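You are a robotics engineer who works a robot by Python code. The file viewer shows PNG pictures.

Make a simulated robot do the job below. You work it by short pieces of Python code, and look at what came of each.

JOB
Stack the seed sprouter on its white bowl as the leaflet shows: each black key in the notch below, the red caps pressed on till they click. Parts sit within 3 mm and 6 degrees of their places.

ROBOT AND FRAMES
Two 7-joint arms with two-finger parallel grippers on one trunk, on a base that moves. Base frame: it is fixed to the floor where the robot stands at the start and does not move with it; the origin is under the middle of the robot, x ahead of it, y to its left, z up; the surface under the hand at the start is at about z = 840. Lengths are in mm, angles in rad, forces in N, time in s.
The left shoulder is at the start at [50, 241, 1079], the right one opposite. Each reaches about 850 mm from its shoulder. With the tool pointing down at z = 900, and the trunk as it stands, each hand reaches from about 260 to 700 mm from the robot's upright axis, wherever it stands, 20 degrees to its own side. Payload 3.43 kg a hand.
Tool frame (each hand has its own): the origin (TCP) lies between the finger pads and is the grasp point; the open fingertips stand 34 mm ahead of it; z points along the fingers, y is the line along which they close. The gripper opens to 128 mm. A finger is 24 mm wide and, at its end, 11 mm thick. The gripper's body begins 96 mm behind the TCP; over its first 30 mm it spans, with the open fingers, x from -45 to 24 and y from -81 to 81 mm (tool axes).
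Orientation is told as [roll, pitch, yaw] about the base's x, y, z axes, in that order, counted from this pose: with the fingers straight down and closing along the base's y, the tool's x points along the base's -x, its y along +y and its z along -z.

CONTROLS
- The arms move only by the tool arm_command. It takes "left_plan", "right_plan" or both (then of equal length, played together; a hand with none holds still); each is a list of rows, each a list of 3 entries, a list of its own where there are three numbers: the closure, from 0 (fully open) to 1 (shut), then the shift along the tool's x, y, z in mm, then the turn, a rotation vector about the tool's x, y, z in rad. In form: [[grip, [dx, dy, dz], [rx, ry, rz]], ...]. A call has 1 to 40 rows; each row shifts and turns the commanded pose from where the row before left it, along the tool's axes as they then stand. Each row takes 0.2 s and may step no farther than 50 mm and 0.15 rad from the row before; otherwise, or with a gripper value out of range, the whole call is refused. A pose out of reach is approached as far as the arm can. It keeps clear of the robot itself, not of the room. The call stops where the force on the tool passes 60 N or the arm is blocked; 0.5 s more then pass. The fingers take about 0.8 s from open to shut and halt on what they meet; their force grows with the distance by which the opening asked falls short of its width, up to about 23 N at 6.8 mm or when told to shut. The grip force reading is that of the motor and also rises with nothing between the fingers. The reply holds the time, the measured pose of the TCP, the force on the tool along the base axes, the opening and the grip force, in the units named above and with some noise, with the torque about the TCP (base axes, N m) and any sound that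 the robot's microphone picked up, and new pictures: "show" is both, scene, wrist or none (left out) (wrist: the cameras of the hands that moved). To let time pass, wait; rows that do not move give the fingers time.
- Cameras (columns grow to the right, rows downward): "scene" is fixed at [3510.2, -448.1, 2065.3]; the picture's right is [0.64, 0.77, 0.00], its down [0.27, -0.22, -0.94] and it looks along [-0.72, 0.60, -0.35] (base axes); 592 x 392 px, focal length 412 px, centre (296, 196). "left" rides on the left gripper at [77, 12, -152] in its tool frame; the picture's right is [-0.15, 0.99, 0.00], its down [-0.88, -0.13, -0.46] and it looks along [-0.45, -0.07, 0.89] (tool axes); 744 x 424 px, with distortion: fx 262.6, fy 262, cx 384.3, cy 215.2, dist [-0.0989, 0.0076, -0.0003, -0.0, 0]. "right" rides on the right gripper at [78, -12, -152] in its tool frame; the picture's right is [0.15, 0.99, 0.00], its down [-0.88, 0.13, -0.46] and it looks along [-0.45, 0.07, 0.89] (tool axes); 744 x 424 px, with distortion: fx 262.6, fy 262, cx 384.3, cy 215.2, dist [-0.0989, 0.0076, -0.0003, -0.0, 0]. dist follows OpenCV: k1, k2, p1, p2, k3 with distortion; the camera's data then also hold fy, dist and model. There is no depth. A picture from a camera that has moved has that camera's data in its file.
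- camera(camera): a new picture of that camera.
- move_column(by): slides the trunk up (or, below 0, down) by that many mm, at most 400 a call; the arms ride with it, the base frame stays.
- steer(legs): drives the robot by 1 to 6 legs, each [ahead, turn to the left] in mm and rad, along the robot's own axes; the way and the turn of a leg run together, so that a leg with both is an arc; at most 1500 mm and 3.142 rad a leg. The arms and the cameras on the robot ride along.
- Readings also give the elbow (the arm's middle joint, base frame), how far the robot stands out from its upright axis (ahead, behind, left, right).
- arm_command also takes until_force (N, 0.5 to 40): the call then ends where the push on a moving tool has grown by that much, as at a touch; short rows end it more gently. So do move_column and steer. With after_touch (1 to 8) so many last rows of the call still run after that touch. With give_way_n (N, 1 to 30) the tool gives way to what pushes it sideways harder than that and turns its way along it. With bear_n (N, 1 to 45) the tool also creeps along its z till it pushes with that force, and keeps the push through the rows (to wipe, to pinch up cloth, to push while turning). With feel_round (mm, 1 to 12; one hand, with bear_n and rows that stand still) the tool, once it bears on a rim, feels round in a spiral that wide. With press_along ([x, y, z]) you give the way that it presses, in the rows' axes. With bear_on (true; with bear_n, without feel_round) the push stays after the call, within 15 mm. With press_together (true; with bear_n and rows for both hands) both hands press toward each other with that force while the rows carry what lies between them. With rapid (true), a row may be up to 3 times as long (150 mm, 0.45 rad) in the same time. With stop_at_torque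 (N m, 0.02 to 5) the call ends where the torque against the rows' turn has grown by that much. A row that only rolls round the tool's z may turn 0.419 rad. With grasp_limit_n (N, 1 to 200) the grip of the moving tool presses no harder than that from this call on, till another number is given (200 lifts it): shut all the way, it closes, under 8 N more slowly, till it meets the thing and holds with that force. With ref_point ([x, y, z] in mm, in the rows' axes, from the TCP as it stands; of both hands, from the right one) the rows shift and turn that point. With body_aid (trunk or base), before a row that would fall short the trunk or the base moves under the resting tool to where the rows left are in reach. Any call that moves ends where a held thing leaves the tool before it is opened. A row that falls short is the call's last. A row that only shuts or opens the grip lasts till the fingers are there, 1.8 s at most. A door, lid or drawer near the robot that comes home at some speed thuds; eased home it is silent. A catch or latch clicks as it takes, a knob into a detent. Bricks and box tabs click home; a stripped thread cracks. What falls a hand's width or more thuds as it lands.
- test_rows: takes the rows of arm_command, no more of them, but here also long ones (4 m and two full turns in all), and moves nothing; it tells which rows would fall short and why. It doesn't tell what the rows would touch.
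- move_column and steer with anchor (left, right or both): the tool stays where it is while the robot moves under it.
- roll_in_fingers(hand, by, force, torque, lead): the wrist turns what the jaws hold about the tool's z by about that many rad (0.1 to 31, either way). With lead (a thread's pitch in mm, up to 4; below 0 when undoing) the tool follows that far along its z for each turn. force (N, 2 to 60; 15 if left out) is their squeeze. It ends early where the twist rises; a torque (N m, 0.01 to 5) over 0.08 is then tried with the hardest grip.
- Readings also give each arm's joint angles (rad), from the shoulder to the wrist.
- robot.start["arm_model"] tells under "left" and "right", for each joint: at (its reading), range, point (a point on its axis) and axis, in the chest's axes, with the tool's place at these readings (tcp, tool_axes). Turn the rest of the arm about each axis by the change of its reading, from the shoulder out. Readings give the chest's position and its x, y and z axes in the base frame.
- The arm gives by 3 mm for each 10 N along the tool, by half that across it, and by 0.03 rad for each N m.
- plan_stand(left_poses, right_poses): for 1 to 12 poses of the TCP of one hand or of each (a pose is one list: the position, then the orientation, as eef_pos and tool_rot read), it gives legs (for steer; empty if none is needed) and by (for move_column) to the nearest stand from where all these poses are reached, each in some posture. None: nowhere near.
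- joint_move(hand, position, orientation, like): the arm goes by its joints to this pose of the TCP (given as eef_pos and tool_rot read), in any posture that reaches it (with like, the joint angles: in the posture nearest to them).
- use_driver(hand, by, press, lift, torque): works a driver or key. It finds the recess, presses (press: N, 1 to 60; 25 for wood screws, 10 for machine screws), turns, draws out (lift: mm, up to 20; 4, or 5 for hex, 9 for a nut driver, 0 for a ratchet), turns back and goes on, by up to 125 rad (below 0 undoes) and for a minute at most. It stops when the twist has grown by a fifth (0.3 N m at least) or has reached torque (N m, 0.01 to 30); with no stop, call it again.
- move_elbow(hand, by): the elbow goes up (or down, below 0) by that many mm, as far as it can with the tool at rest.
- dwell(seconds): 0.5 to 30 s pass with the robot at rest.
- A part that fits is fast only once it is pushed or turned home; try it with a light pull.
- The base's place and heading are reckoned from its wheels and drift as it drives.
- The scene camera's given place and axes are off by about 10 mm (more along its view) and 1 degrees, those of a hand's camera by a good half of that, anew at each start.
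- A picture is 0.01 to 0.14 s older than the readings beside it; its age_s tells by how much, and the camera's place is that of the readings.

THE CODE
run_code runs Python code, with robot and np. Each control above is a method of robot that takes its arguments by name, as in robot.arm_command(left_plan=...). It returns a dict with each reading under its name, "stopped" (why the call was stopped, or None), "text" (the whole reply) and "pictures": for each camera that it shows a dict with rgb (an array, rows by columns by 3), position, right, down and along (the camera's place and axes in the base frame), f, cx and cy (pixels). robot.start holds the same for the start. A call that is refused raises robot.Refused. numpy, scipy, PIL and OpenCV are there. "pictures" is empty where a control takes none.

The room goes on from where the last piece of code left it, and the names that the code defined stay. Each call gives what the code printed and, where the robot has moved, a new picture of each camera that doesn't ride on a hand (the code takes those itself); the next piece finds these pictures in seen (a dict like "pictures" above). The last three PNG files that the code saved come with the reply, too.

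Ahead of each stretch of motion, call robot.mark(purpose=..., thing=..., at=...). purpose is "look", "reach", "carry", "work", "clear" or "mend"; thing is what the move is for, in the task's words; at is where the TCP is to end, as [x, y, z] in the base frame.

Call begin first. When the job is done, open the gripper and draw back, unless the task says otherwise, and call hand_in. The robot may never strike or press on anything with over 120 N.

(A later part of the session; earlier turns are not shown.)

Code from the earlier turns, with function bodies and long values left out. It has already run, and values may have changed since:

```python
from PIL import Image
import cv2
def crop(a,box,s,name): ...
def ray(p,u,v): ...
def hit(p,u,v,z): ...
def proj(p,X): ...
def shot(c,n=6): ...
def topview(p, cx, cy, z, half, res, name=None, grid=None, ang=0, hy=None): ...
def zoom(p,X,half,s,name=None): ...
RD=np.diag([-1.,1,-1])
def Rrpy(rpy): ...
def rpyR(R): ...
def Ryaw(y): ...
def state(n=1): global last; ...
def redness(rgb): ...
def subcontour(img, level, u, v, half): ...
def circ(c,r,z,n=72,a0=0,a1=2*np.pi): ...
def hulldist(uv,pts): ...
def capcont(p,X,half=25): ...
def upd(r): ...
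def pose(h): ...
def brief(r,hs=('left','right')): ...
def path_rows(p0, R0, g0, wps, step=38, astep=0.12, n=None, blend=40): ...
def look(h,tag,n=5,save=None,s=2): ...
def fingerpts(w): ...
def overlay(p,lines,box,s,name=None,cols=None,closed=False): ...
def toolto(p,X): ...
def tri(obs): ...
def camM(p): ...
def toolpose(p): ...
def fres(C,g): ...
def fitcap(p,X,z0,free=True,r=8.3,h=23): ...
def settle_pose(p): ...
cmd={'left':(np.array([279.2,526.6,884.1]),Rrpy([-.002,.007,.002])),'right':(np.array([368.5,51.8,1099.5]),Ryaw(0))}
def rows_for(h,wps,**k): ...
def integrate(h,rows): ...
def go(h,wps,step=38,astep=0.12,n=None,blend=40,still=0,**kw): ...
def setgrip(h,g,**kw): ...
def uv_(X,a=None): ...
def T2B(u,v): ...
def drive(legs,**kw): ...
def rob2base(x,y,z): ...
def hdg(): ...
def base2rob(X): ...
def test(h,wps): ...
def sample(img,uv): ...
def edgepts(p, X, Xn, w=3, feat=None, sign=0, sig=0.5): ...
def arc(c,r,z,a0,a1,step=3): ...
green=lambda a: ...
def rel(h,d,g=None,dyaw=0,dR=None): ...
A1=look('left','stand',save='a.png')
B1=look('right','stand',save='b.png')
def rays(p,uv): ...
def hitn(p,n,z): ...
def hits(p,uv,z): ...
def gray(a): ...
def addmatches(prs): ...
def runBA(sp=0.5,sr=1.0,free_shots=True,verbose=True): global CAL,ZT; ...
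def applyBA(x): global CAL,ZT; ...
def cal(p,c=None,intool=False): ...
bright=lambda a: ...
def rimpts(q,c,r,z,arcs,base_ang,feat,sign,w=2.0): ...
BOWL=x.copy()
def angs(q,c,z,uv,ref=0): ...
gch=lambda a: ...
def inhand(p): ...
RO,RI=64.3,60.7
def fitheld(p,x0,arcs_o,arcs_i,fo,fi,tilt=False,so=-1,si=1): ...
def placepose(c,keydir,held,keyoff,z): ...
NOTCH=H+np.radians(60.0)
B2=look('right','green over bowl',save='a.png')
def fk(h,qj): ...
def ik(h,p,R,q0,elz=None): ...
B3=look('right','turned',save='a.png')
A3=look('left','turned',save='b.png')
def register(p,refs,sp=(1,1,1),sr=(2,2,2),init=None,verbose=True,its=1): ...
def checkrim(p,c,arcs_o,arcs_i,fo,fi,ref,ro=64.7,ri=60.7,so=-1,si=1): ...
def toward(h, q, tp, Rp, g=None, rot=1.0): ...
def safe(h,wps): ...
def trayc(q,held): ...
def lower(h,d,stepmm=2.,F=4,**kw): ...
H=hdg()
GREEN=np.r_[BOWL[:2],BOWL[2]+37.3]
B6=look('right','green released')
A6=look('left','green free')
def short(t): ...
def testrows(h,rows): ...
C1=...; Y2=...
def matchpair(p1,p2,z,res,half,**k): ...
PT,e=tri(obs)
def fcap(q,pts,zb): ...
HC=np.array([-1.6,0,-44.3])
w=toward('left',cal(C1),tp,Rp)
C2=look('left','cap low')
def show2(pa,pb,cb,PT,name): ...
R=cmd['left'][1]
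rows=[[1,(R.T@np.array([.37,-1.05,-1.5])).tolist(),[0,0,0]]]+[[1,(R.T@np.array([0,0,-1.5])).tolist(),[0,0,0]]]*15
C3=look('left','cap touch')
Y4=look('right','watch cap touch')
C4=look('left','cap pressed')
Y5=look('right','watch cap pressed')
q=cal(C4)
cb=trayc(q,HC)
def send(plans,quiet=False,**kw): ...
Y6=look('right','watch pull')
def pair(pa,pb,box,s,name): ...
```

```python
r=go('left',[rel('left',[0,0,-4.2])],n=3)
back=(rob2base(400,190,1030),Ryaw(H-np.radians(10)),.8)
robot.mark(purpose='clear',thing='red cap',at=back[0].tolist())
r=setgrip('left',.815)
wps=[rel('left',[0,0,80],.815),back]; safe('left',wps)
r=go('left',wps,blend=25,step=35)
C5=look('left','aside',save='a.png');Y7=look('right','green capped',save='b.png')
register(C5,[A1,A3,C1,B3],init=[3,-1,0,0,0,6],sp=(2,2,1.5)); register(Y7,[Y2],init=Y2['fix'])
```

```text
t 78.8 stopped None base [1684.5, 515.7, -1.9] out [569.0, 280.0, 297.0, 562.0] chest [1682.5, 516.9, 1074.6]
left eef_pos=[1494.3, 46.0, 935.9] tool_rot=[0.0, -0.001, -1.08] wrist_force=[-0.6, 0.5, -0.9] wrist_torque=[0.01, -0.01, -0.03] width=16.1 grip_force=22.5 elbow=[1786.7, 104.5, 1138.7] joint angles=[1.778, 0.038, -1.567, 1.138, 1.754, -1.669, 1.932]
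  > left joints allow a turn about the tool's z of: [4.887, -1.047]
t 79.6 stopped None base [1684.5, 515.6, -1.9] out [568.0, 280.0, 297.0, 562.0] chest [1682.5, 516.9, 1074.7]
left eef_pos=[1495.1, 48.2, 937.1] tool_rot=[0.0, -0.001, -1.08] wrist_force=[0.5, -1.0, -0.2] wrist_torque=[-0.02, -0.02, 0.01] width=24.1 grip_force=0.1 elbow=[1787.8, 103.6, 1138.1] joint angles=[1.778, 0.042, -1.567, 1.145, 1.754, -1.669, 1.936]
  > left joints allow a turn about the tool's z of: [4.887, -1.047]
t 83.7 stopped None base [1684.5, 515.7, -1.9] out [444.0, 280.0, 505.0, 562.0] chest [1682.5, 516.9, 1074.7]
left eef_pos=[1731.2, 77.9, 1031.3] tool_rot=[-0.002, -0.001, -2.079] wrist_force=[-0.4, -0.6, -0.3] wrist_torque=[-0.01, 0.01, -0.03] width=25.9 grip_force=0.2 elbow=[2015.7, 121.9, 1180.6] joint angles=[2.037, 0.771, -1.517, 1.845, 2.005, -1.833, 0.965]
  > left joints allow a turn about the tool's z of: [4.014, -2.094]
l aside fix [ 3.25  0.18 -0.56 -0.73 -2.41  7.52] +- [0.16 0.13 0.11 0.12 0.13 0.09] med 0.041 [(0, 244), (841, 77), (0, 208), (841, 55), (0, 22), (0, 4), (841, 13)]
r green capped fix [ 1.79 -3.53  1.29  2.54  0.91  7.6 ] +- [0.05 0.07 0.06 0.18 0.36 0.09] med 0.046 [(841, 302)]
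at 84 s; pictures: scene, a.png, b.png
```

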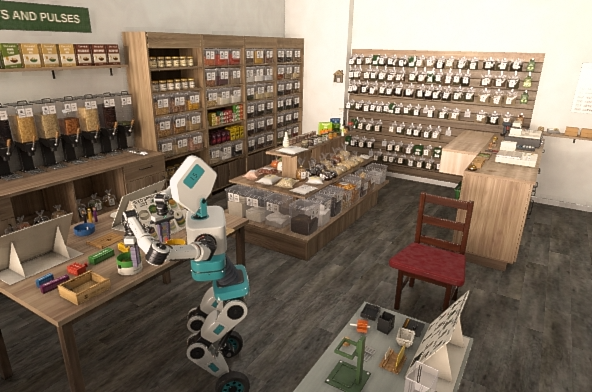

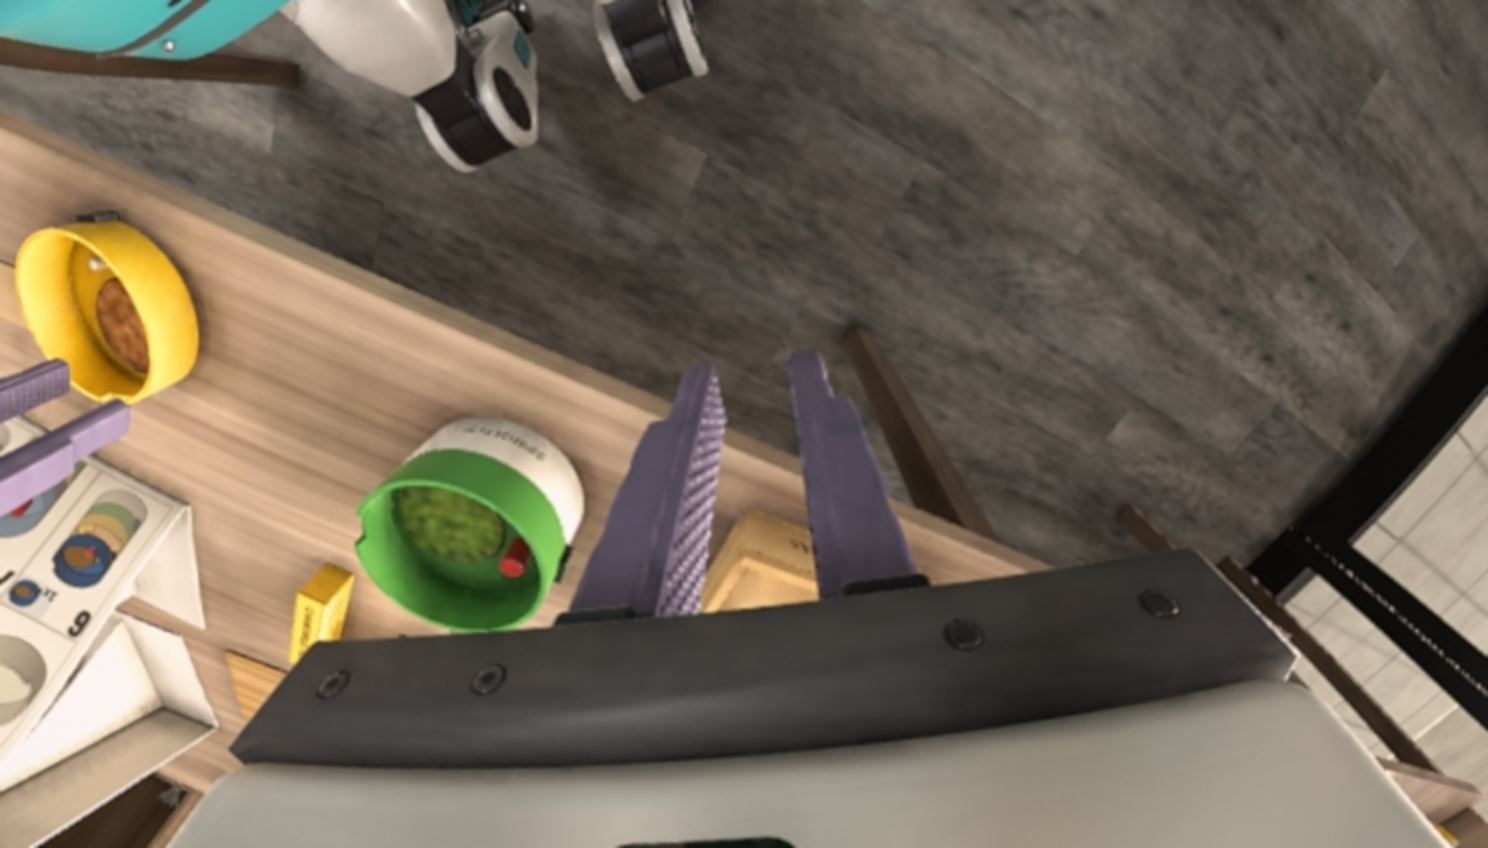

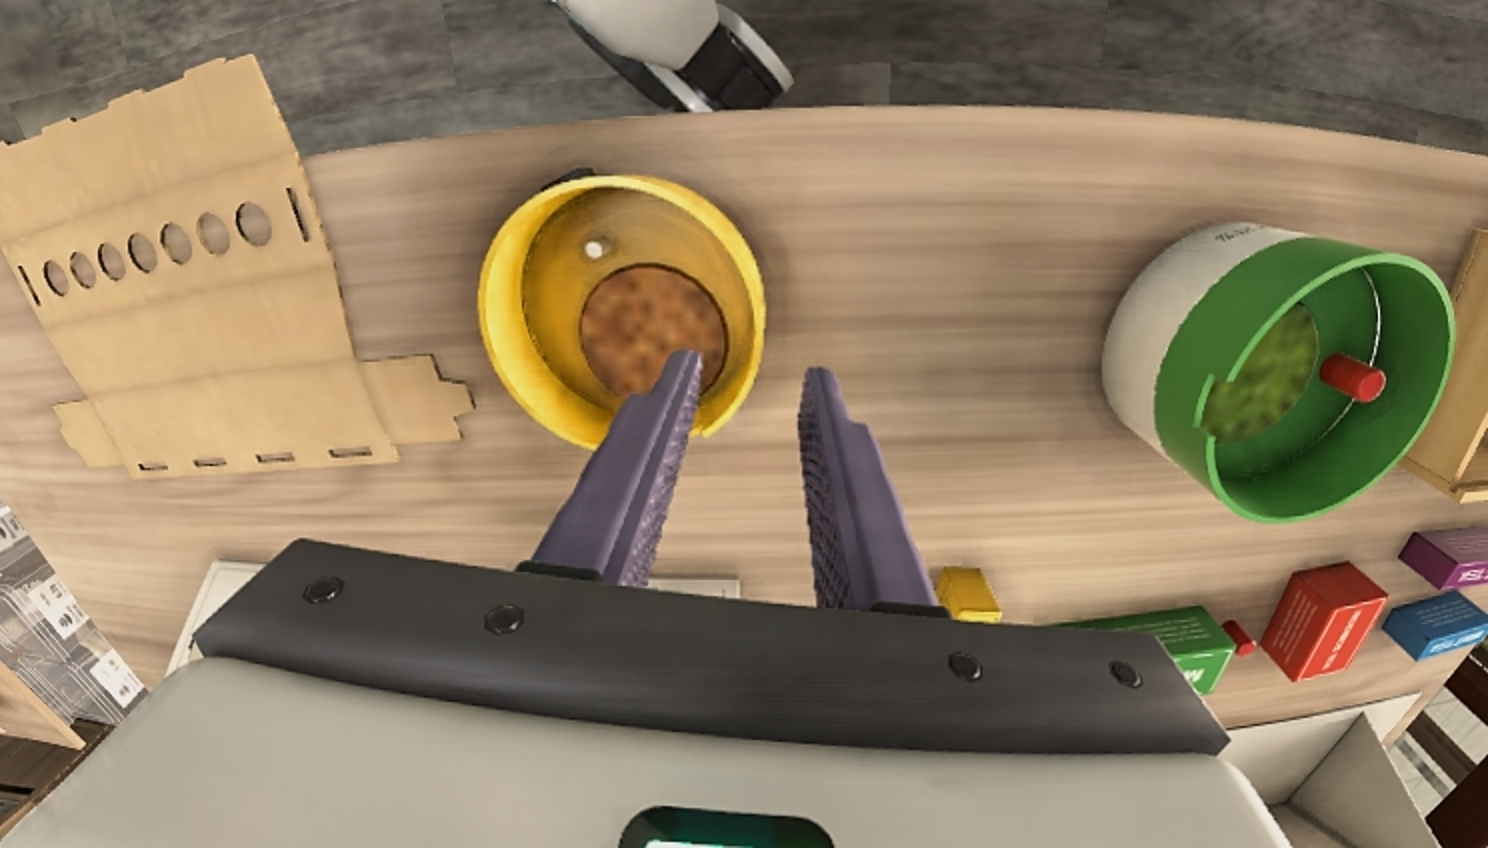

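```python
Nd=np.degrees(NOTCH)
for nm,p in(('Y2',Y2),('Y7',Y7)): print(nm,checkrim(p,GREEN,[(-70,60)],[(-160,160)],green,gch,Nd,RO,RI))
for nm,p in(('C1',C1),('C2',C2)): print(nm,checkrim(p,GREEN,[(35,120),(240,325)],[(100,160),(200,260)],green,gch,Nd,RO,RI))
for nm,p in(('A6',A6),('C5',C5)): print(nm,checkrim(p,GREEN,[(-150,-30)],[(30,150)],green,gch,Nd,RO,RI))
yel=lambda a:(a[...,0]+a[...,1])/2-a[...,2]
q=cal(Y7); YC=rob2base(241,-259,885.2); Yd=np.degrees(rpyR(q['R'])[2])
for it in range(3):
    d,e=checkrim(Y7,YC,[(25,70),(-150,-30)],[(110,200)],yel,gch,Yd,RO,RI); YC[:2]+=d
print(YC,e,q['R'].T@(YC-q['tcp']))
a=overlay(q,[circ(YC,RO,YC[2]),circ(YC,RI,YC[2])],(230,75,400,235),5,closed=True,cols=[(0,0,255)]*2)
b=overlay(q,[circ(GREEN,RO,GREEN[2])],(570,110,740,270),5,closed=True,cols=[(255,0,255)])
Image.fromarray(np.hstack([a,b])).save('a.png')
crop(Y7['rgb'],(585,175,635,235),15,'b.png')
```

```text
Y2 (array([ 0.35, -1.22]), np.float64(0.2689920061613711))
Y7 (array([ 0.84, -2.17]), np.float64(0.1748781106251939))
C1 (array([ 0.23, -0.88]), np.float64(0.09015809852975652))
C2 (array([ 0.21, -0.66]), np.float64(0.10332768324984232))
A6 (array([-0.59, -1.26]), np.float64(0.33396893642849107))
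C5 (array([ 0.52, -2.17]), np.float64(0.24499840295723685))
[1360.8   371.92  885.2 ] 0.529780296913475 [  1.2  -62.95  78.85]
at 84 s; pictures: a.png, b.png
```

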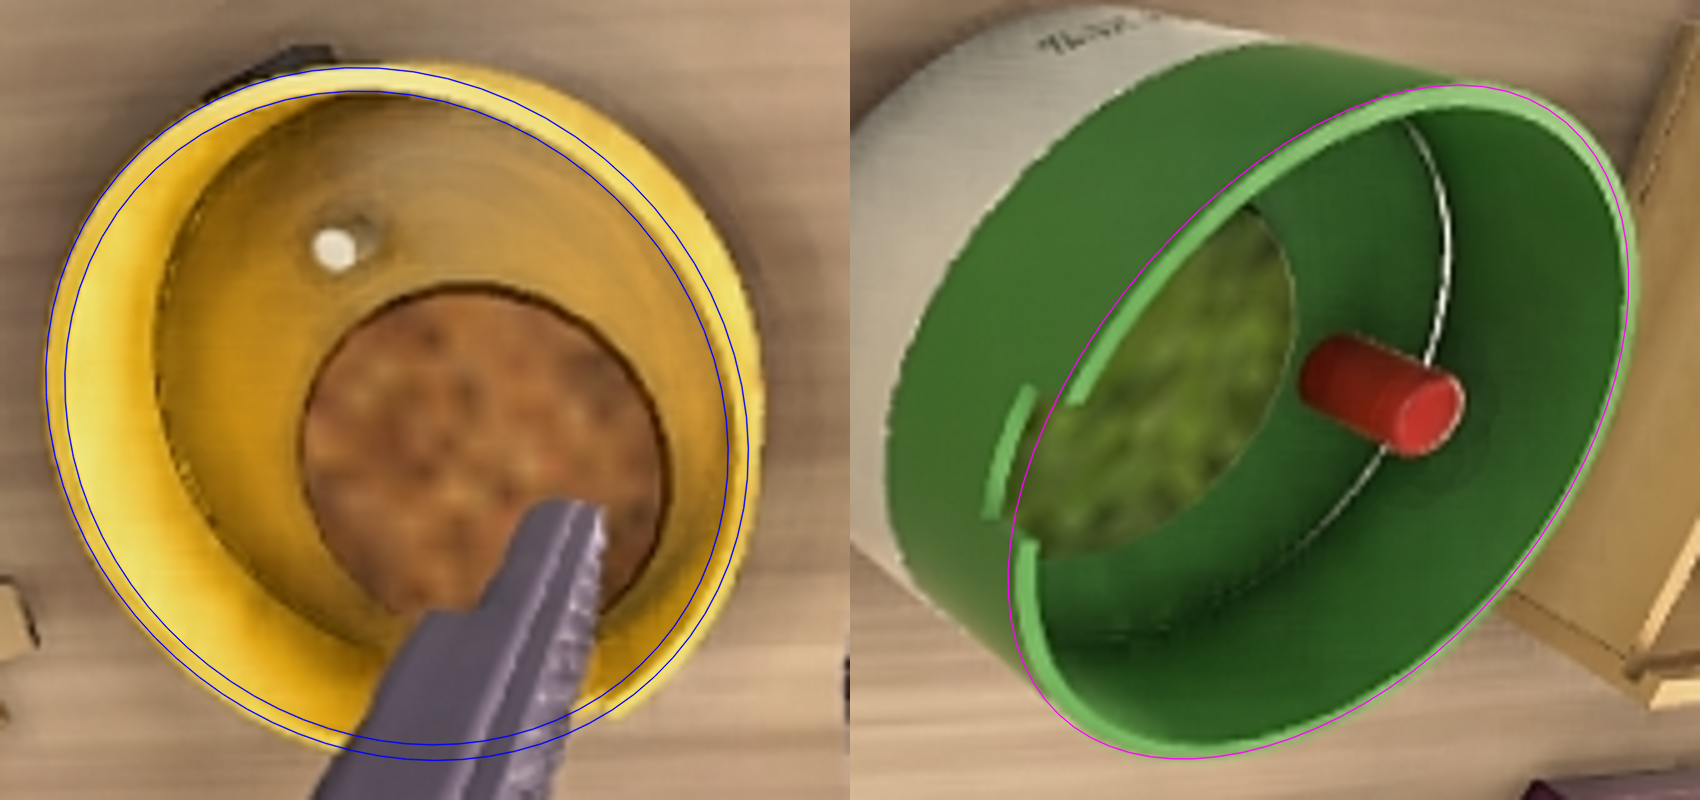

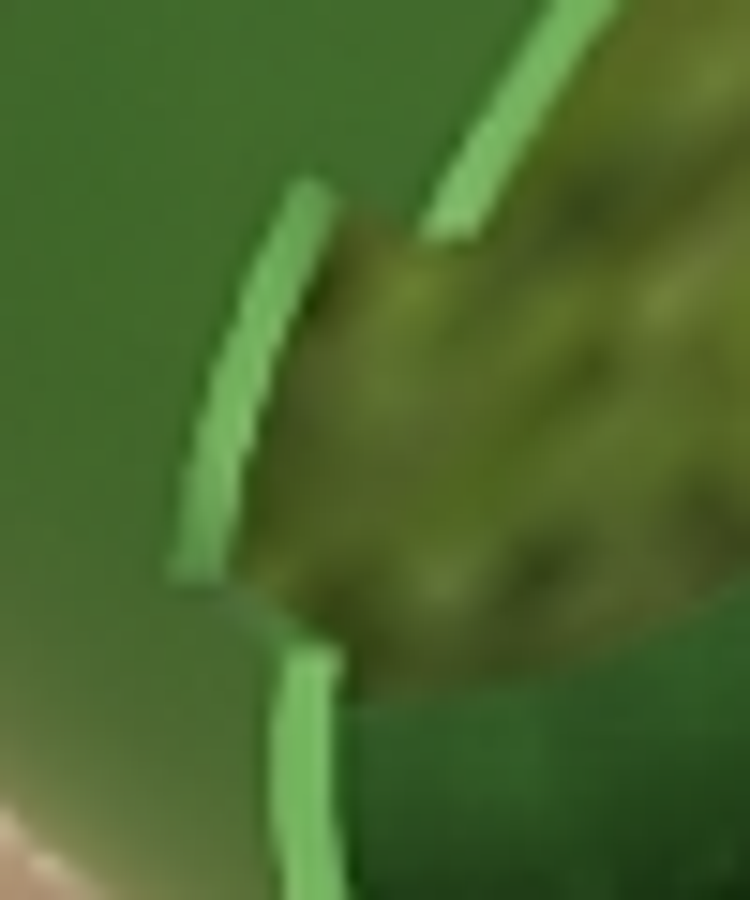

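```python
BB=np.r_[BOWL[:2],ZT]
for nm,p,arcs in(('Y2',Y2,[(130,230)]),('Y7',Y7,[(130,230)]),('B1',B1,[(170,230)]),('B3',B3,[(180,250)]),('B6',B6,[(170,250)]),('A1',A1,[(20,150)]),('A6',A6,[(20,150)]),('C5',C5,[(20,150)])):
    print(nm,checkrim(p,BB,arcs,[],lambda a:a[...,2]/a.sum(2)*300,None,Nd,64.3,RI))
q=cal(Y7); G_=GREEN+[.8,-2.1,0]
print(angs(q,G_,G_[2],np.array([(450,236),(313,648)])/15+[585,175],Nd+180),angs(q,G_,G_[2]-10,np.array([(316,182),(197,580)])/15+[585,175],Nd+180))
ims=[]
for p,box in((Y7,(545,100,675,230)),(C5,(175,195,305,325))):
    ims.append(overlay(cal(p),[circ(BOWL,64.3,ZT),circ(BOWL,64.3,BOWL[2])],box,7,closed=True,cols=[(255,0,255)]*2))
Image.fromarray(np.hstack(ims)).save('a.png')
```

```text
Y2 (array([ 0.28, -1.75]), np.float64(0.1789632759384465))
Y7 (array([ 0.51, -2.14]), np.float64(0.16110161053009853))
B1 (array([-1.08, -2.32]), np.float64(0.6100176233278614))
B3 (array([ 0.66, -0.26]), np.float64(0.21199360502380019))
code54:4: RuntimeWarning: invalid value encountered in divide
  print(nm,checkrim(p,BB,arcs,[],lambda a:a[...,2]/a.sum(2)*300,None,Nd,64.3,RI))
B6 (array([ 0.86, -0.18]), np.float64(0.15074051666218982))
A1 (array([-0.19, -0.42]), np.float64(0.5388001200182153))
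A6 (array([-0.56, -1.17]), np.float64(0.5650318380481061))
C5 (array([-0.26, -1.78]), np.float64(0.5330677502585763))
(array([-11.75,  11.43]), array([62.57, 62.77])) (array([-10.98,  12.13]), array([62.64, 62.73]))
at 84 s; pictures: a.png
```

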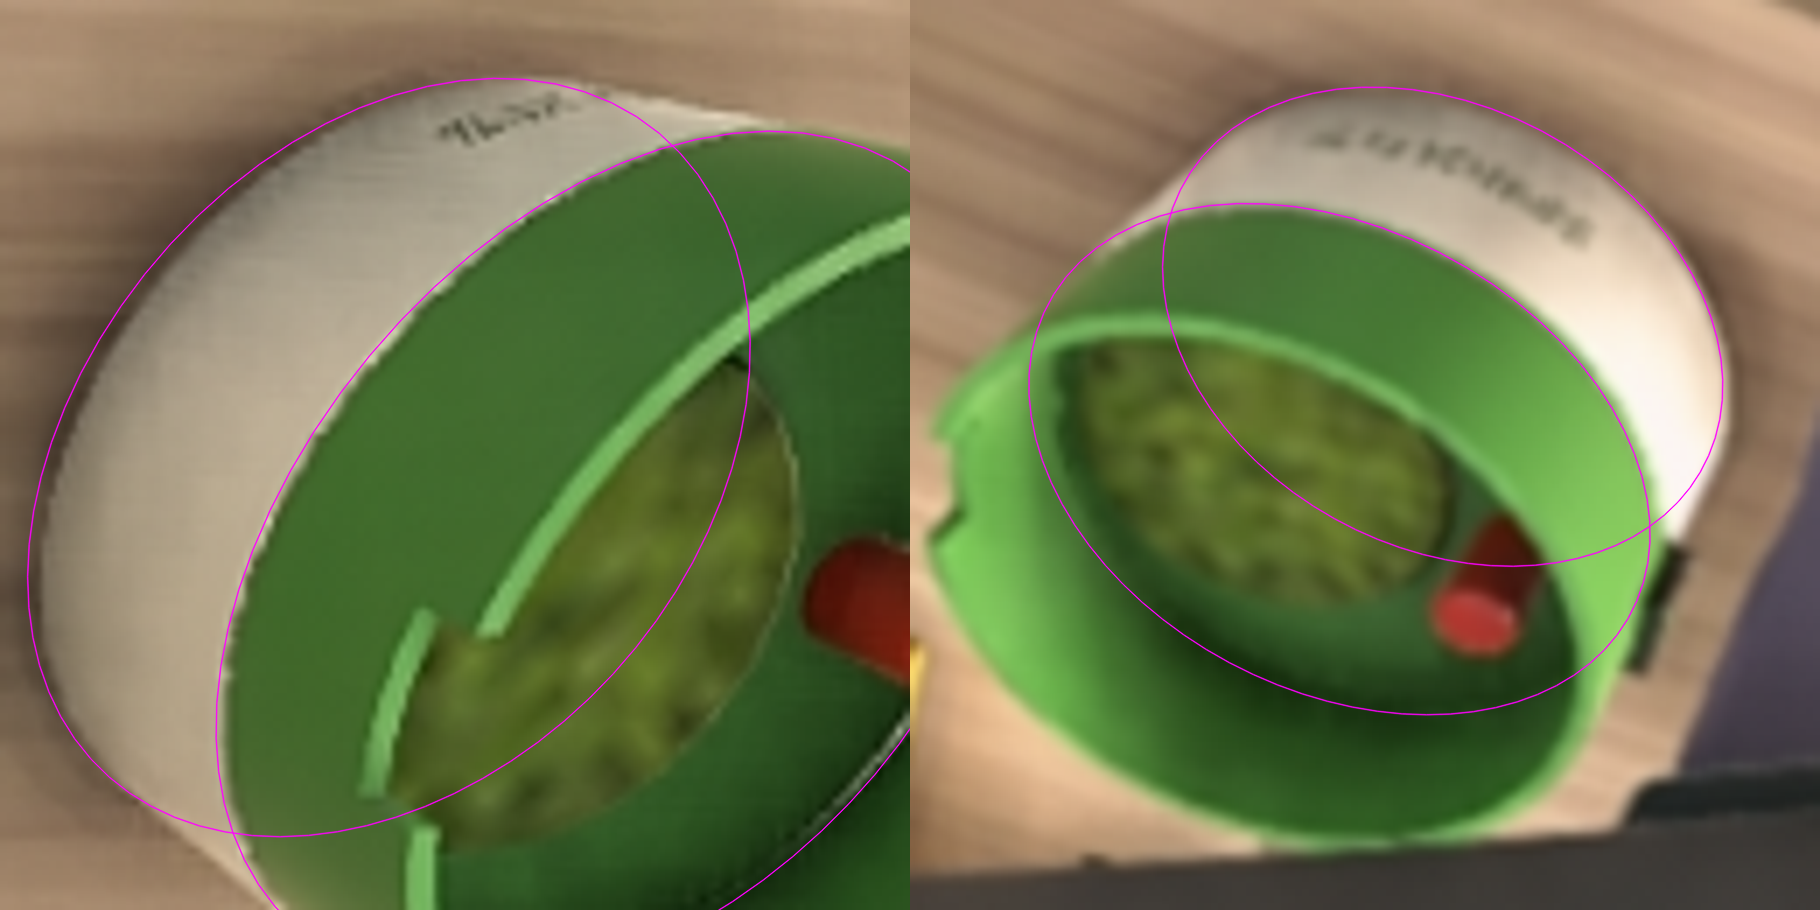

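```python
GREEN=np.r_[BOWL[:2]+[.7,-1.5],928.7]
q=cal(Y7); yw=rpyR(q['R'])[2]
tp,Rp=placepose(YC,yw,[0,-62.3],0,895)
w=toward('right',q,tp,Rp,.82,rot=.6); safe('right',[w])
robot.mark(purpose='reach',thing='yellow tray',at=w[0].tolist())
r=go('right',[w],step=22)
Y8=look('right','yellow down'); register(Y8,[Y7],init=Y7['fix'])
q=cal(Y8); print(q['R'].T@(YC-q['tcp']),rpyR(q['R'])*1000)
topview(q,q['tcp'][0],q['tcp'][1],885.2,110,.25,'a.png',20,rpyR(q['R'])[2],150);
```

```text
t 86.0 stopped None base [1684.5, 515.6, -1.9] out [444.0, 280.0, 504.0, 570.0] chest [1682.5, 517.0, 1074.7]
right eef_pos=[1377.2, 315.4, 893.9] tool_rot=[-0.002, 0.003, -2.861] wrist_force=[0.2, 0.4, 0.1] wrist_torque=[0.01, 0.0, 0.01] width=23.5 grip_force=0.1 elbow=[1136.3, 500.0, 1130.8] joint angles=[1.953, 1.11, -1.742, 2.44, -1.328, 1.552, -0.869]
  > right joints allow a turn about the tool's z of: [3.84, -2.094]
r yellow down fix [ 2.81 -3.08 -0.04  1.77  2.38  6.99] +- [0.06 0.1  0.07 0.26 0.41 0.17] med 0.161 [(841, 169)]
[  0.38 -62.73   8.72] [   -2.57     0.87 -2854.9 ]
at 86 s; pictures: scene, a.png
```

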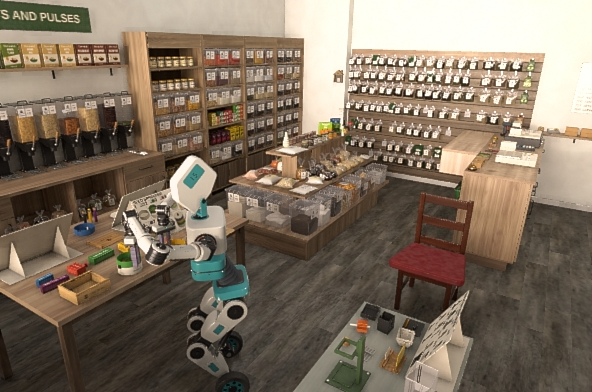

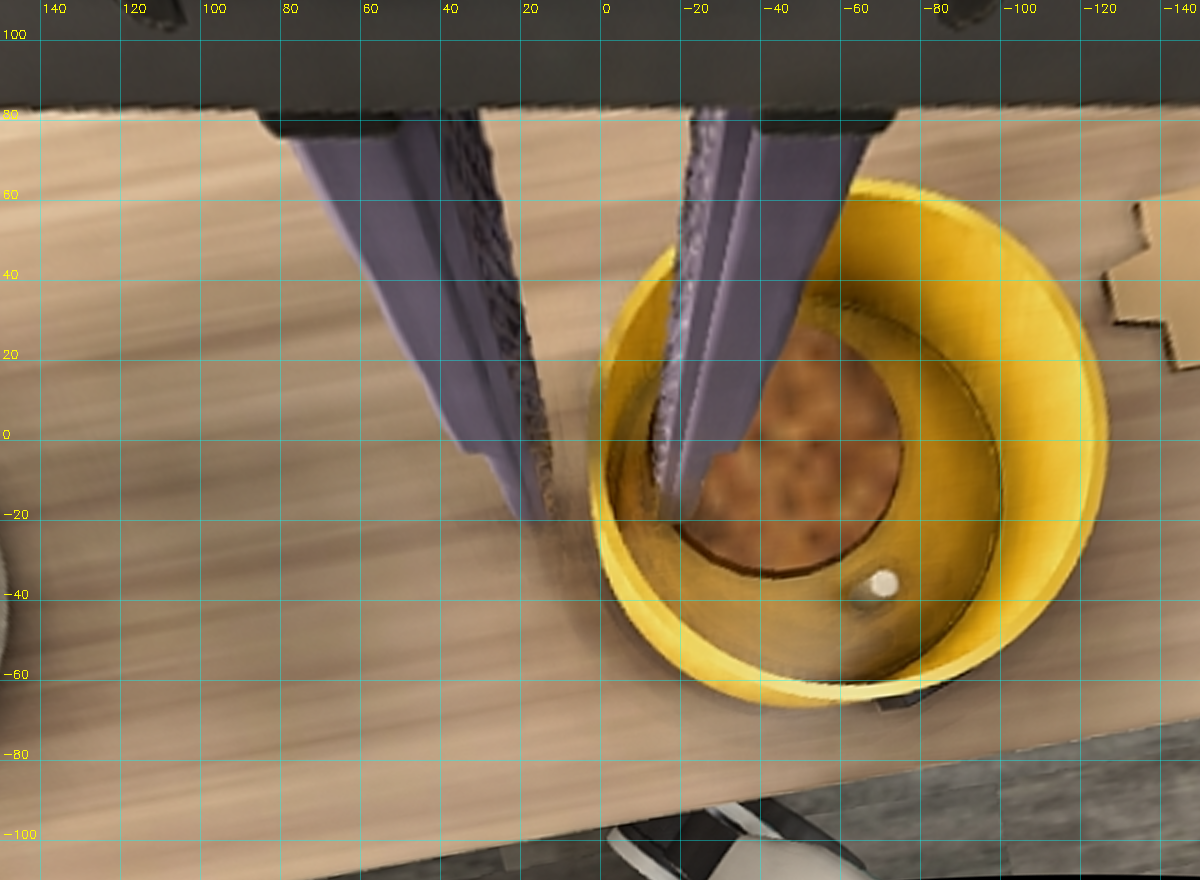

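```python
r=setgrip('right',1.0)
Y9=look('right','yellow gripped')
HY,e,q=fitheld(Y9,[0,-62.3,-8.7],[(-155,-10)],[(115,205)],yel,gch); print(HY,e)
def blob(p,X,half=6,feat=lambda a:a[...,2].astype(float)):
    u,v=proj(p,X)[0]; f=feat(p['rgb']); x0,y0=int(u)-half,int(v)-half; sub=f[y0:y0+2*half+1,x0:x0+2*half+1]
    lv=(np.sort(sub.ravel())[-8]+np.percentile(sub,55))/2
    c=subcontour(f,lv,u,v,half+2); m=cv2.moments(c.astype(np.float32)); return np.array([m['m10']/m['m00'],m['m01']/m['m00']])
a=np.radians(213); uv=blob(q,HY+[36.4*np.cos(a),36.4*np.sin(a),-20.1]); print(uv,angs(q,HY,HY[2]-20.1,[uv]))
KY=np.radians(angs(q,HY,HY[2]-20.1,[uv])[0][0])
pp=HY+[36.4*np.cos(KY),36.4*np.sin(KY),-20.1]
overlay(q,[circ(HY,RO,HY[2]),circ(HY,RI,HY[2]),circ(pp,4,pp[2])],(180,80,400,290),5,'a.png',closed=True,cols=[(0,0,255)]*3)
tp,Rp=placepose(GREEN,NOTCH+np.pi+.003,HY,KY,GREEN[2]+44-HY[2]+8); print(base2rob(tp),np.degrees(rpyR(Rp)[2]-H))
```

```text
t 86.6 stopped None base [1684.5, 515.6, -1.9] out [444.0, 280.0, 504.0, 570.0] chest [1682.5, 516.9, 1074.7]
right eef_pos=[1377.3, 315.3, 893.9] tool_rot=[-0.002, 0.003, -2.861] wrist_force=[0.5, -0.9, 0.3] wrist_torque=[0.0, 0.01, 0.02] width=4.5 grip_force=23.7 elbow=[1136.3, 500.0, 1130.8] joint angles=[1.953, 1.11, -1.742, 2.44, -1.328, 1.552, -0.869]
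  > right joints allow a turn about the tool's z of: [3.84, -2.094]
[ -1.05 -62.26  -6.63] 0.0552755126407809
[264.85 140.04] (array([-150.33]), array([35.54]))
[461.55  12.85 987.33] 18.270236774596103
at 87 s; pictures: scene, a.png
```

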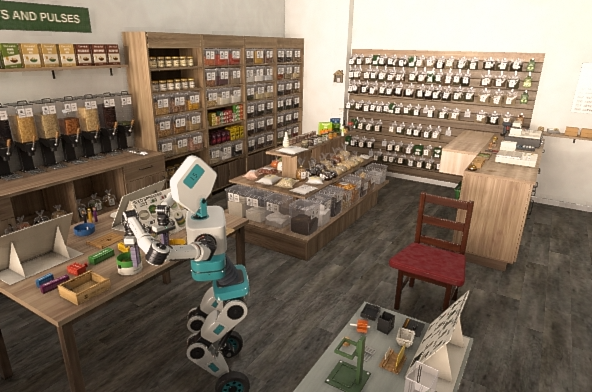

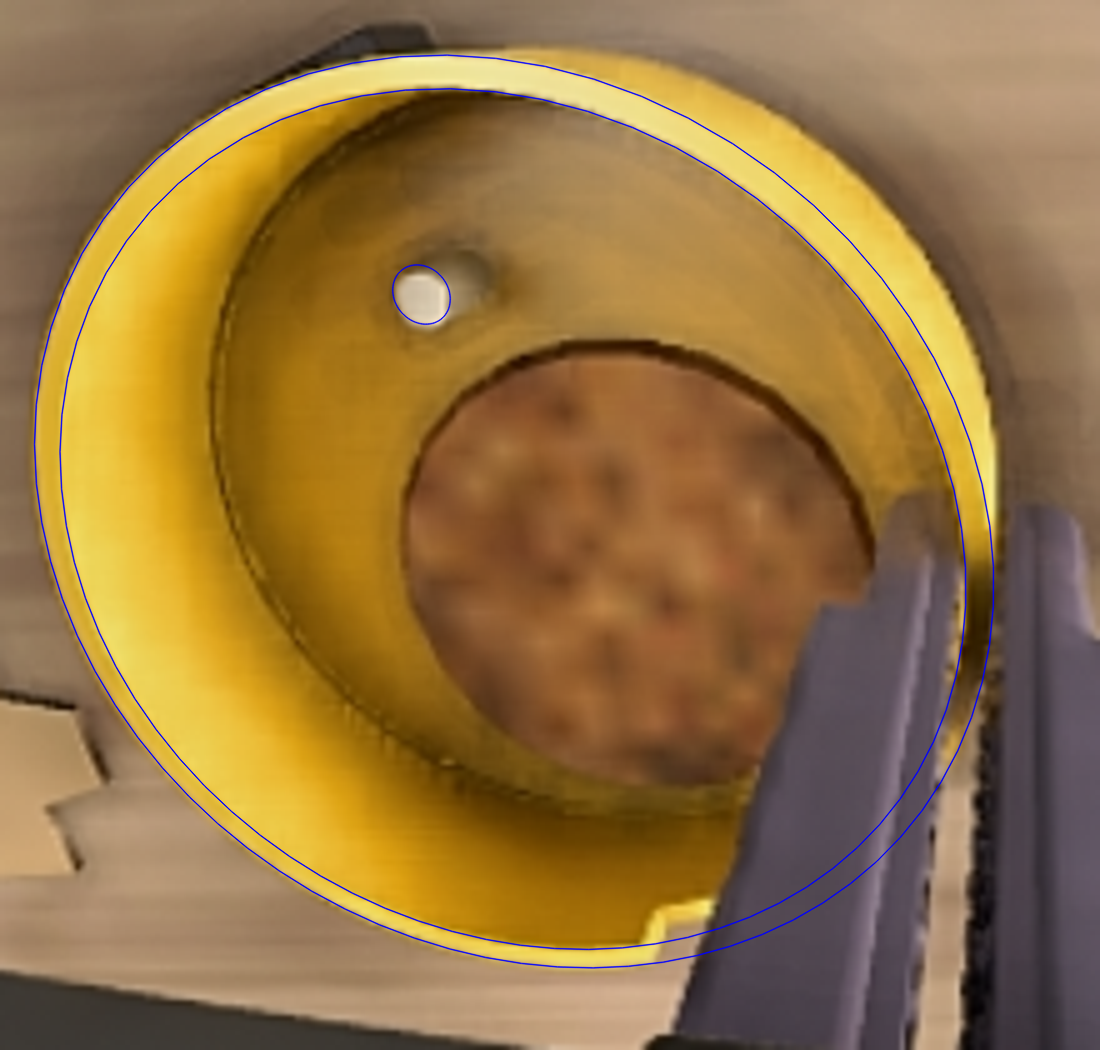

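```python
HY=np.array([-.3,-62.4,-8.2]); KY=np.radians(-150.2)
tp,Rp=placepose(GREEN,NOTCH+np.pi+.003,HY,KY,GREEN[2]+44-HY[2]+9)
register(Y9,[Y8],init=Y8['fix'])
off=np.array([3.3,-1.6,0])   # world (pictures) minus arm readings
w=(tp-off+[0,0,-1],Ryaw(rpyR(Rp)[2]-.0065),1)
wps=[rel('right',[0,0,105]),(w[0]+[0,0,18],w[1],1),w]
rr=rows_for('right',wps,step=28,astep=.12,blend=22)
rl=rows_for('left',[(rob2base(395,245,1030),cmd['left'][1],.8)],n=8); rl+=[[.8,[0,0,0],[0,0,0]]]*(len(rr)-len(rl))
t=robot.test_rows(left_plan=rl,right_plan=rr)['text']; print(t,len(rr))
assert 'every row' in t
robot.mark(purpose='carry',thing='yellow tray',at=(w[0]-[0,0,16]).tolist())
r=send({'left':rl,'right':rr})
D1=look('right','yellow over',save='b.png');E1_=look('left','yellow over')
register(E1_,[C5,A3,A1],init=[3,-1,0,0,0,6],sp=(2,2,1.5)); register(D1,[B1,B3,B2,C1,E1_],init=[3,-1,0,0,0,6],sp=(2,2,1.5))
q=cal(D1); c=trayc(q,HY); print('centre - green',c-GREEN,(rpyR(q['R'])-rpyR(Rp))*1000)
def showstack(ps,c,under,name,half=75,s=6):
    ims=[]
    for p in ps:
        q=cal(p);u,v=proj(q,(c+under)/2)[0].astype(int); h_=half if np.linalg.norm(q['position']-c)>260 else int(half*1.5); sc_=s if h_==half else int(s/1.5)
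        ims.append(overlay(q,[circ(under,RO,under[2]),circ(under,RO,ZT),circ(c,RO,c[2]),circ(c,RO,c[2]-37.3)],(u-h_,v-h_,u+h_,v+h_),sc_,cols=[(255,0,255)]*2+[(0,0,255)]*2,closed=True)[:880,:880])
    Image.fromarray(np.hstack(ims)).save(name)
showstack([D1,E1_],c,GREEN,'a.png')
```

```text
r yellow gripped fix [ 2.73 -2.98 -0.1   1.88  2.26  6.91] +- [0.04 0.07 0.05 0.19 0.29 0.12] med 0.033 [(841, 184)]
every row is in reach 17
t 90.4 stopped None base [1684.5, 515.7, -1.9] out [506.0, 280.0, 540.0, 321.0] chest [1683.3, 515.4, 1076.0]
left eef_pos=[1785.8, 62.2, 1033.8] tool_rot=[-0.002, -0.001, -2.079] wrist_force=[0.8, 0.8, 0.1] wrist_torque=[0.0, 0.03, 0.01] width=25.9 grip_force=0.1 elbow=[2055.1, 143.4, 1166.5] joint angles=[2.03, 0.923, -1.503, 1.869, 1.979, -1.89, 0.85]
right eef_pos=[1543.7, 79.0, 989.2] tool_rot=[-0.001, 0.001, -1.595] wrist_force=[-0.9, 0.3, -1.2] wrist_torque=[-0.04, -0.08, -0.04] width=4.5 grip_force=23.2 elbow=[1323.6, 276.4, 1176.4] joint angles=[1.899, 0.133, -1.541, 1.342, -1.267, 1.716, -2.215]
  > left joints allow a turn about the tool's z of: [3.84, -2.269]
  > right joints allow a turn about the tool's z of: [5.76, -0.698]
l yellow over fix [ 2.11  1.18 -0.97  2.91 -2.21  5.27] +- [0.15 0.12 0.09 0.1  0.12 0.07] med 0.033 [(0, 246), (841, 61), (0, 226), (841, 51), (0, 243), (841, 51)]
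r yellow over fix [ 2.87 -1.8   0.23  1.11 -0.19  7.17] +- [0.06 0.07 0.04 0.12 0.05 0.08] med 0.052 [(0, 17), (841, 14), (0, 68), (841, 65), (0, 68), (841, 67), (0, 107), (841, 46), (0, 95), (841, 13)]
centre - green [ 2.5   0.3  51.56] [-0.28  2.18  0.03]
at 90 s; pictures: scene, b.png, a.png
```

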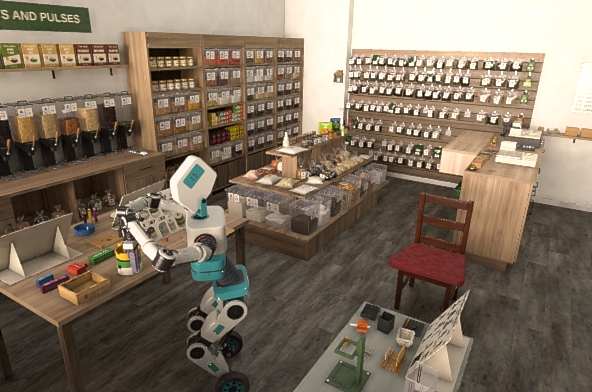

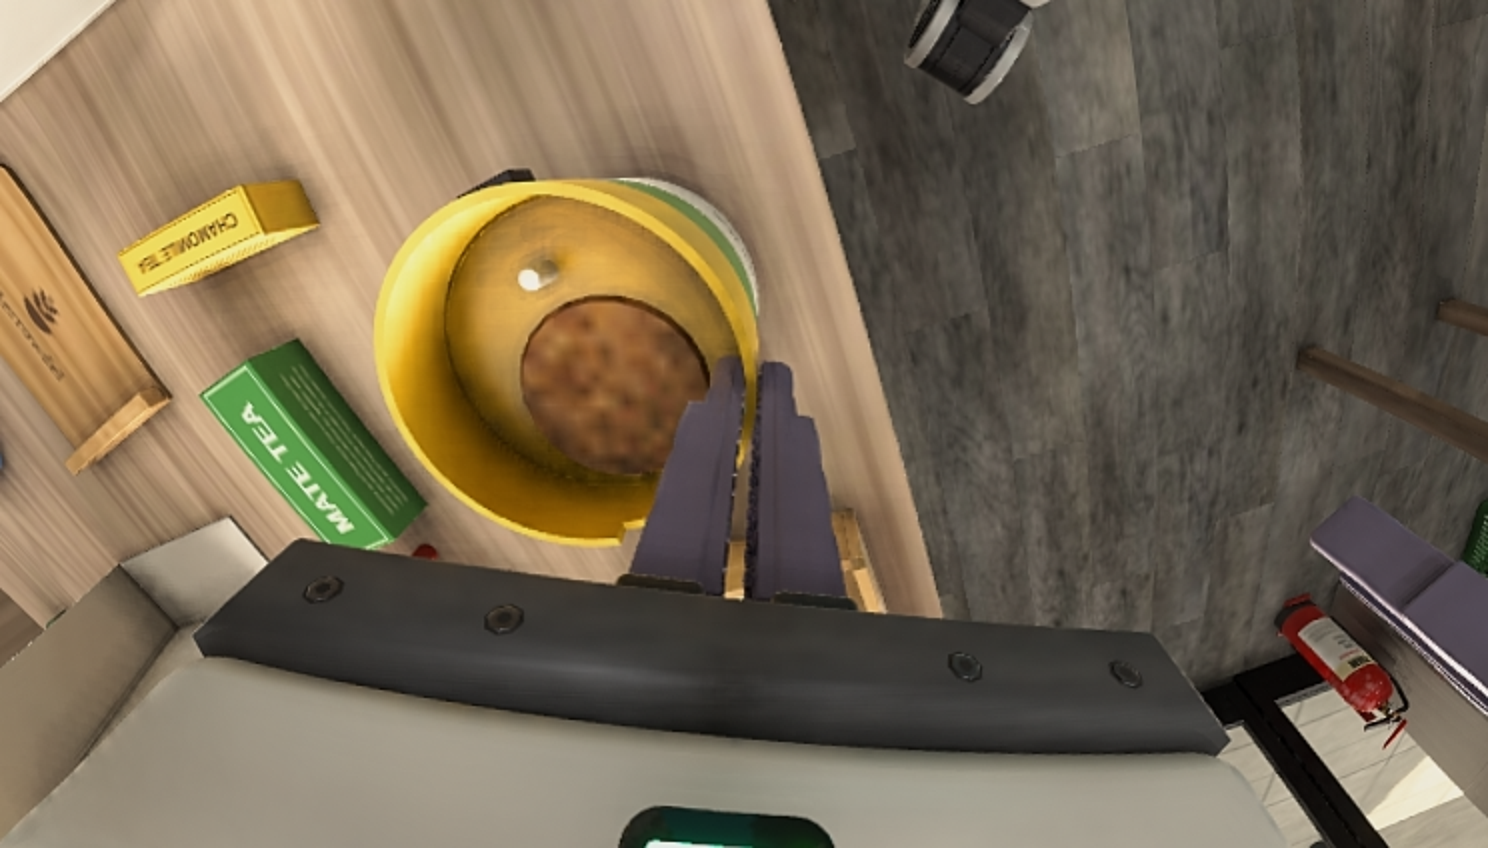

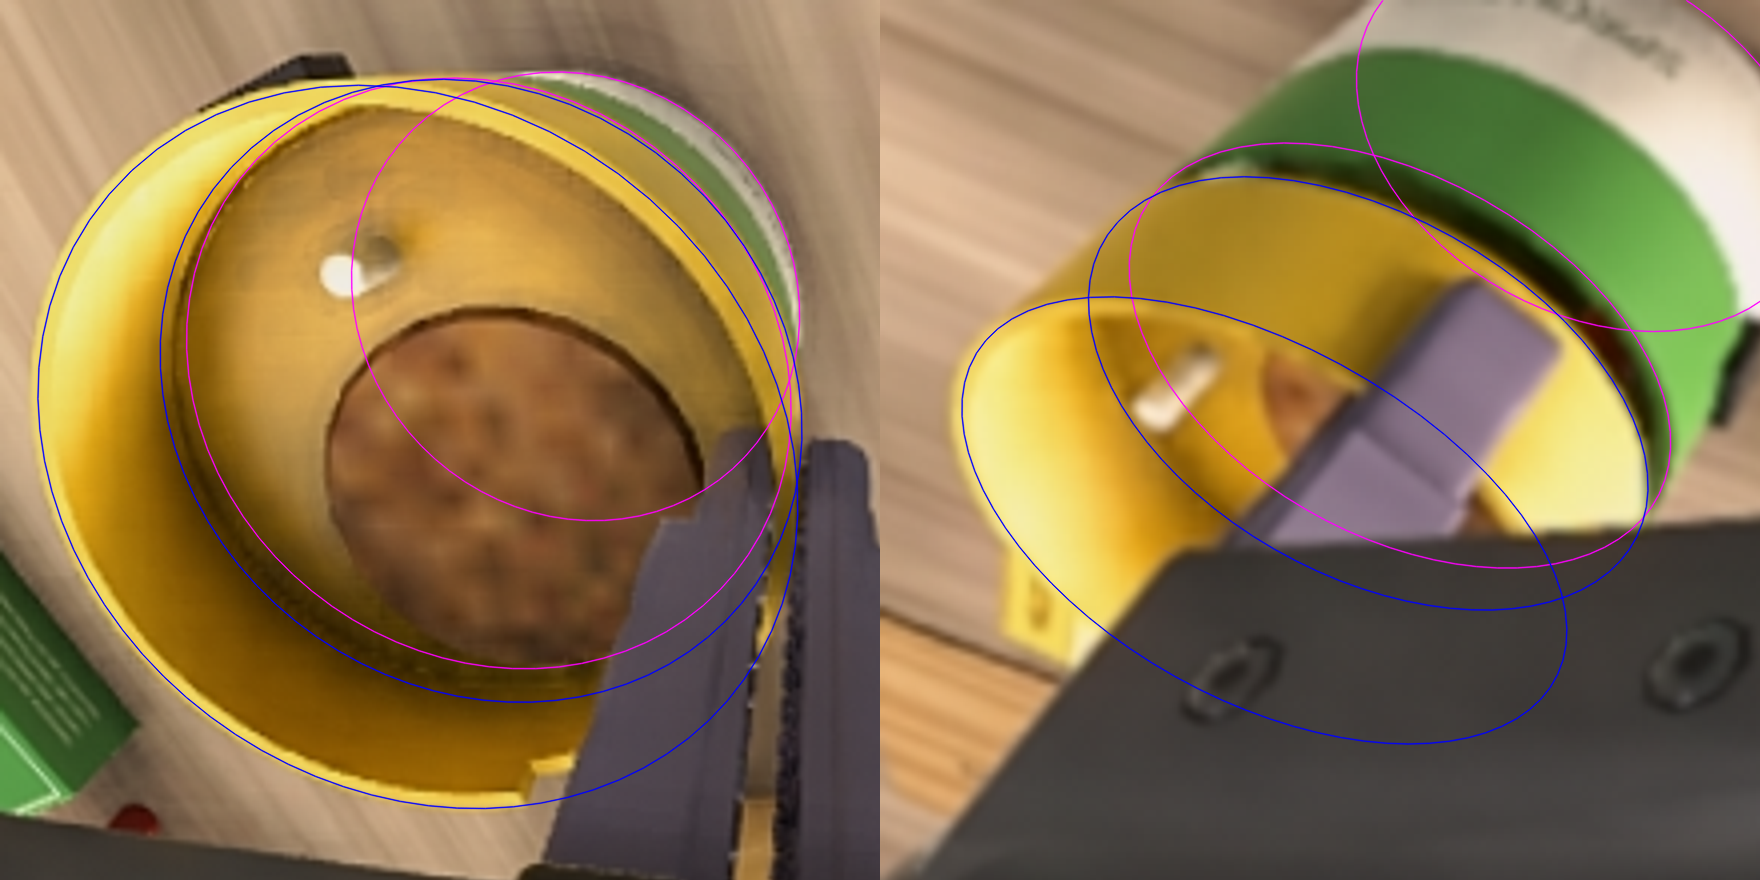

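```python
for p in(Y8,Y9,D1):
    for fo in(yel,lambda a:a[...,1]):
        print(p['tag'],*fitheld(p,[-1,-62.3,-6.7],[(-155,-10)],[(115,205)],fo,gch)[:2],*fitheld(p,[-1,-62.3,-6.7],[(-155,-10)],[(115,205)],fo,gch,True)[:2])
qd,qe=cal(D1),cal(E1_)
uv1=blob(qd,trayc(qd,HY+[36.4*np.cos(KY),36.4*np.sin(KY),-20.1])); 
u,v=proj(qe,(c+GREEN)/2)[0].astype(int); uv2=np.array([u-75+(1155-880)/6,v-75+413/6])
X,e=tri([(qd,*uv1),(qe,*uv2)]); print('post in hand',RD@qd['R'].T@(X-qd['tcp']),e,'model',HY+[36.4*np.cos(KY),36.4*np.sin(KY),-20.1])
print('rim by left cam',checkrim(E1_,c,[(-170,-100)],[],yel,None,Nd,RO,RI),'green by left',checkrim(E1_,np.r_[GREEN[:2],891.4],[(20,150)],[],green,None,Nd,RO,RI,so=-1))
print('green by right',checkrim(D1,np.r_[GREEN[:2],891.4],[(100,150)],[],green,None,Nd,RO,RI),'bowl by right',checkrim(D1,np.r_[GREEN[:2],ZT],[(100,160)],[],lambda a:a[...,2]/(1+a.sum(2))*300,None,Nd,RO,RI))
```

```text
yellow down [ -0.76 -60.86  -6.64] 0.07091005978494003 [ -0.77 -60.89  -6.64  -0.76  -1.04] 0.06942779682046202
yellow down [ -0.76 -60.85  -6.58] 0.0897099273586556 [ -0.77 -60.91  -6.66  -1.38  -0.11] 0.08622287964449449
yellow gripped [ -1.05 -62.26  -6.63] 0.05528095098111899 [ -1.04 -62.32  -6.75  -1.18   0.83] 0.05541877216945505
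yellow gripped [ -1.06 -62.27  -6.6 ] 0.07759197371972226 [ -1.04 -62.32  -6.75  -0.88   1.56] 0.07701384830311583
yellow over [ -1.12 -62.24  -6.66] 0.1507407635771339 [ -1.13 -62.31  -6.79  -1.54   0.43] 0.15060741778842965
yellow over [ -1.12 -62.27  -6.69] 0.16468680221283613 [ -1.08 -62.36  -7.01  -1.62   3.82] 0.16078835213189355
post in hand [-31.47 -80.26 -27.83] [array([-0.01,  0.03]), array([-0.01, -0.01])] model [-31.89 -80.49 -28.3 ]
rim by left cam (array([-0.57,  4.06]), np.float64(2.1357988938833157)) green by left (array([ 0.22, -0.54]), np.float64(0.13308115089749478))
green by right (array([ 0.23, -0.23]), np.float64(0.10417173930551865)) bowl by right (array([0.02, 0.09]), np.float64(0.1413784008916374))
at 90 s; pictures: none, as the robot has not moved
```

```python
HY=np.array([-.7,-62.3,-7.4]); GREEN[:2]+=[.2,-.35]
c=trayc(qd,HY); d=GREEN-c; print(d)
R=cmd['right'][1]
rows=[[1,(R.T@np.array([d[0]/2,d[1]/2,-1.5])).tolist(),[0,0,0]]]*2+[[1,(R.T@np.array([0,0,-2.])).tolist(),[0,0,0]]]*10
r=send({'right':rows},until_force=4)
D2=look('right','yellow seated');E2_=look('left','yellow seated')
register(E2_,[E1_],init=E1_['fix']); register(D2,[D1,C1],init=D1['fix'])
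q=cal(D2); c=trayc(q,HY); print('centre - green',c-GREEN,(rpyR(q['R'])-rpyR(Rp))*1000)
showstack([D2,E2_],c,GREEN,'a.png')
```

```text
[ -2.41  -1.05 -52.36]
!! resync right [1538.15   77.68  965.9 ]
t 92.9 stopped stopped in row 10 (right hand): the force on the tool changed by as much as was asked; the commanded pose now lies on the row's line, as far along as the tool got base [1684.5, 515.7, -1.9] out [508.0, 280.0, 540.0, 325.0] chest [1683.4, 515.4, 1076.0]
right eef_pos=[1538.2, 78.9, 974.1] tool_rot=[-0.001, 0.003, -1.596] wrist_force=[0.2, -0.2, 0.6] wrist_torque=[0.03, -0.07, 0.04] width=4.5 grip_force=22.7 elbow=[1317.6, 280.2, 1169.4] joint angles=[1.874, 0.148, -1.552, 1.365, -1.286, 1.695, -2.213]
  > right joints allow a turn about the tool's z of: [5.76, -0.698]
  > stopped in row 10 (right hand): the force on the tool changed by as much as was asked; the commanded pose now lies on the row's line, as far along as the tool got
l yellow seated fix [ 1.99  1.25 -1.01  2.82 -2.25  5.25] +- [0.12 0.09 0.09 0.1  0.11 0.08] med 0.02 [(0, 322), (841, 110)]
r yellow seated fix [ 3.39 -0.08  0.23 -1.58 -2.08  5.78] +- [0.08 0.07 0.04 0.14 0.06 0.1 ] med 0.049 [(0, 172), (841, 105), (0, 106), (841, 42)]
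centre - green [-2.06  0.76 38.25] [ 0.21  1.61 -1.17]
at 93 s; pictures: scene, a.png
```

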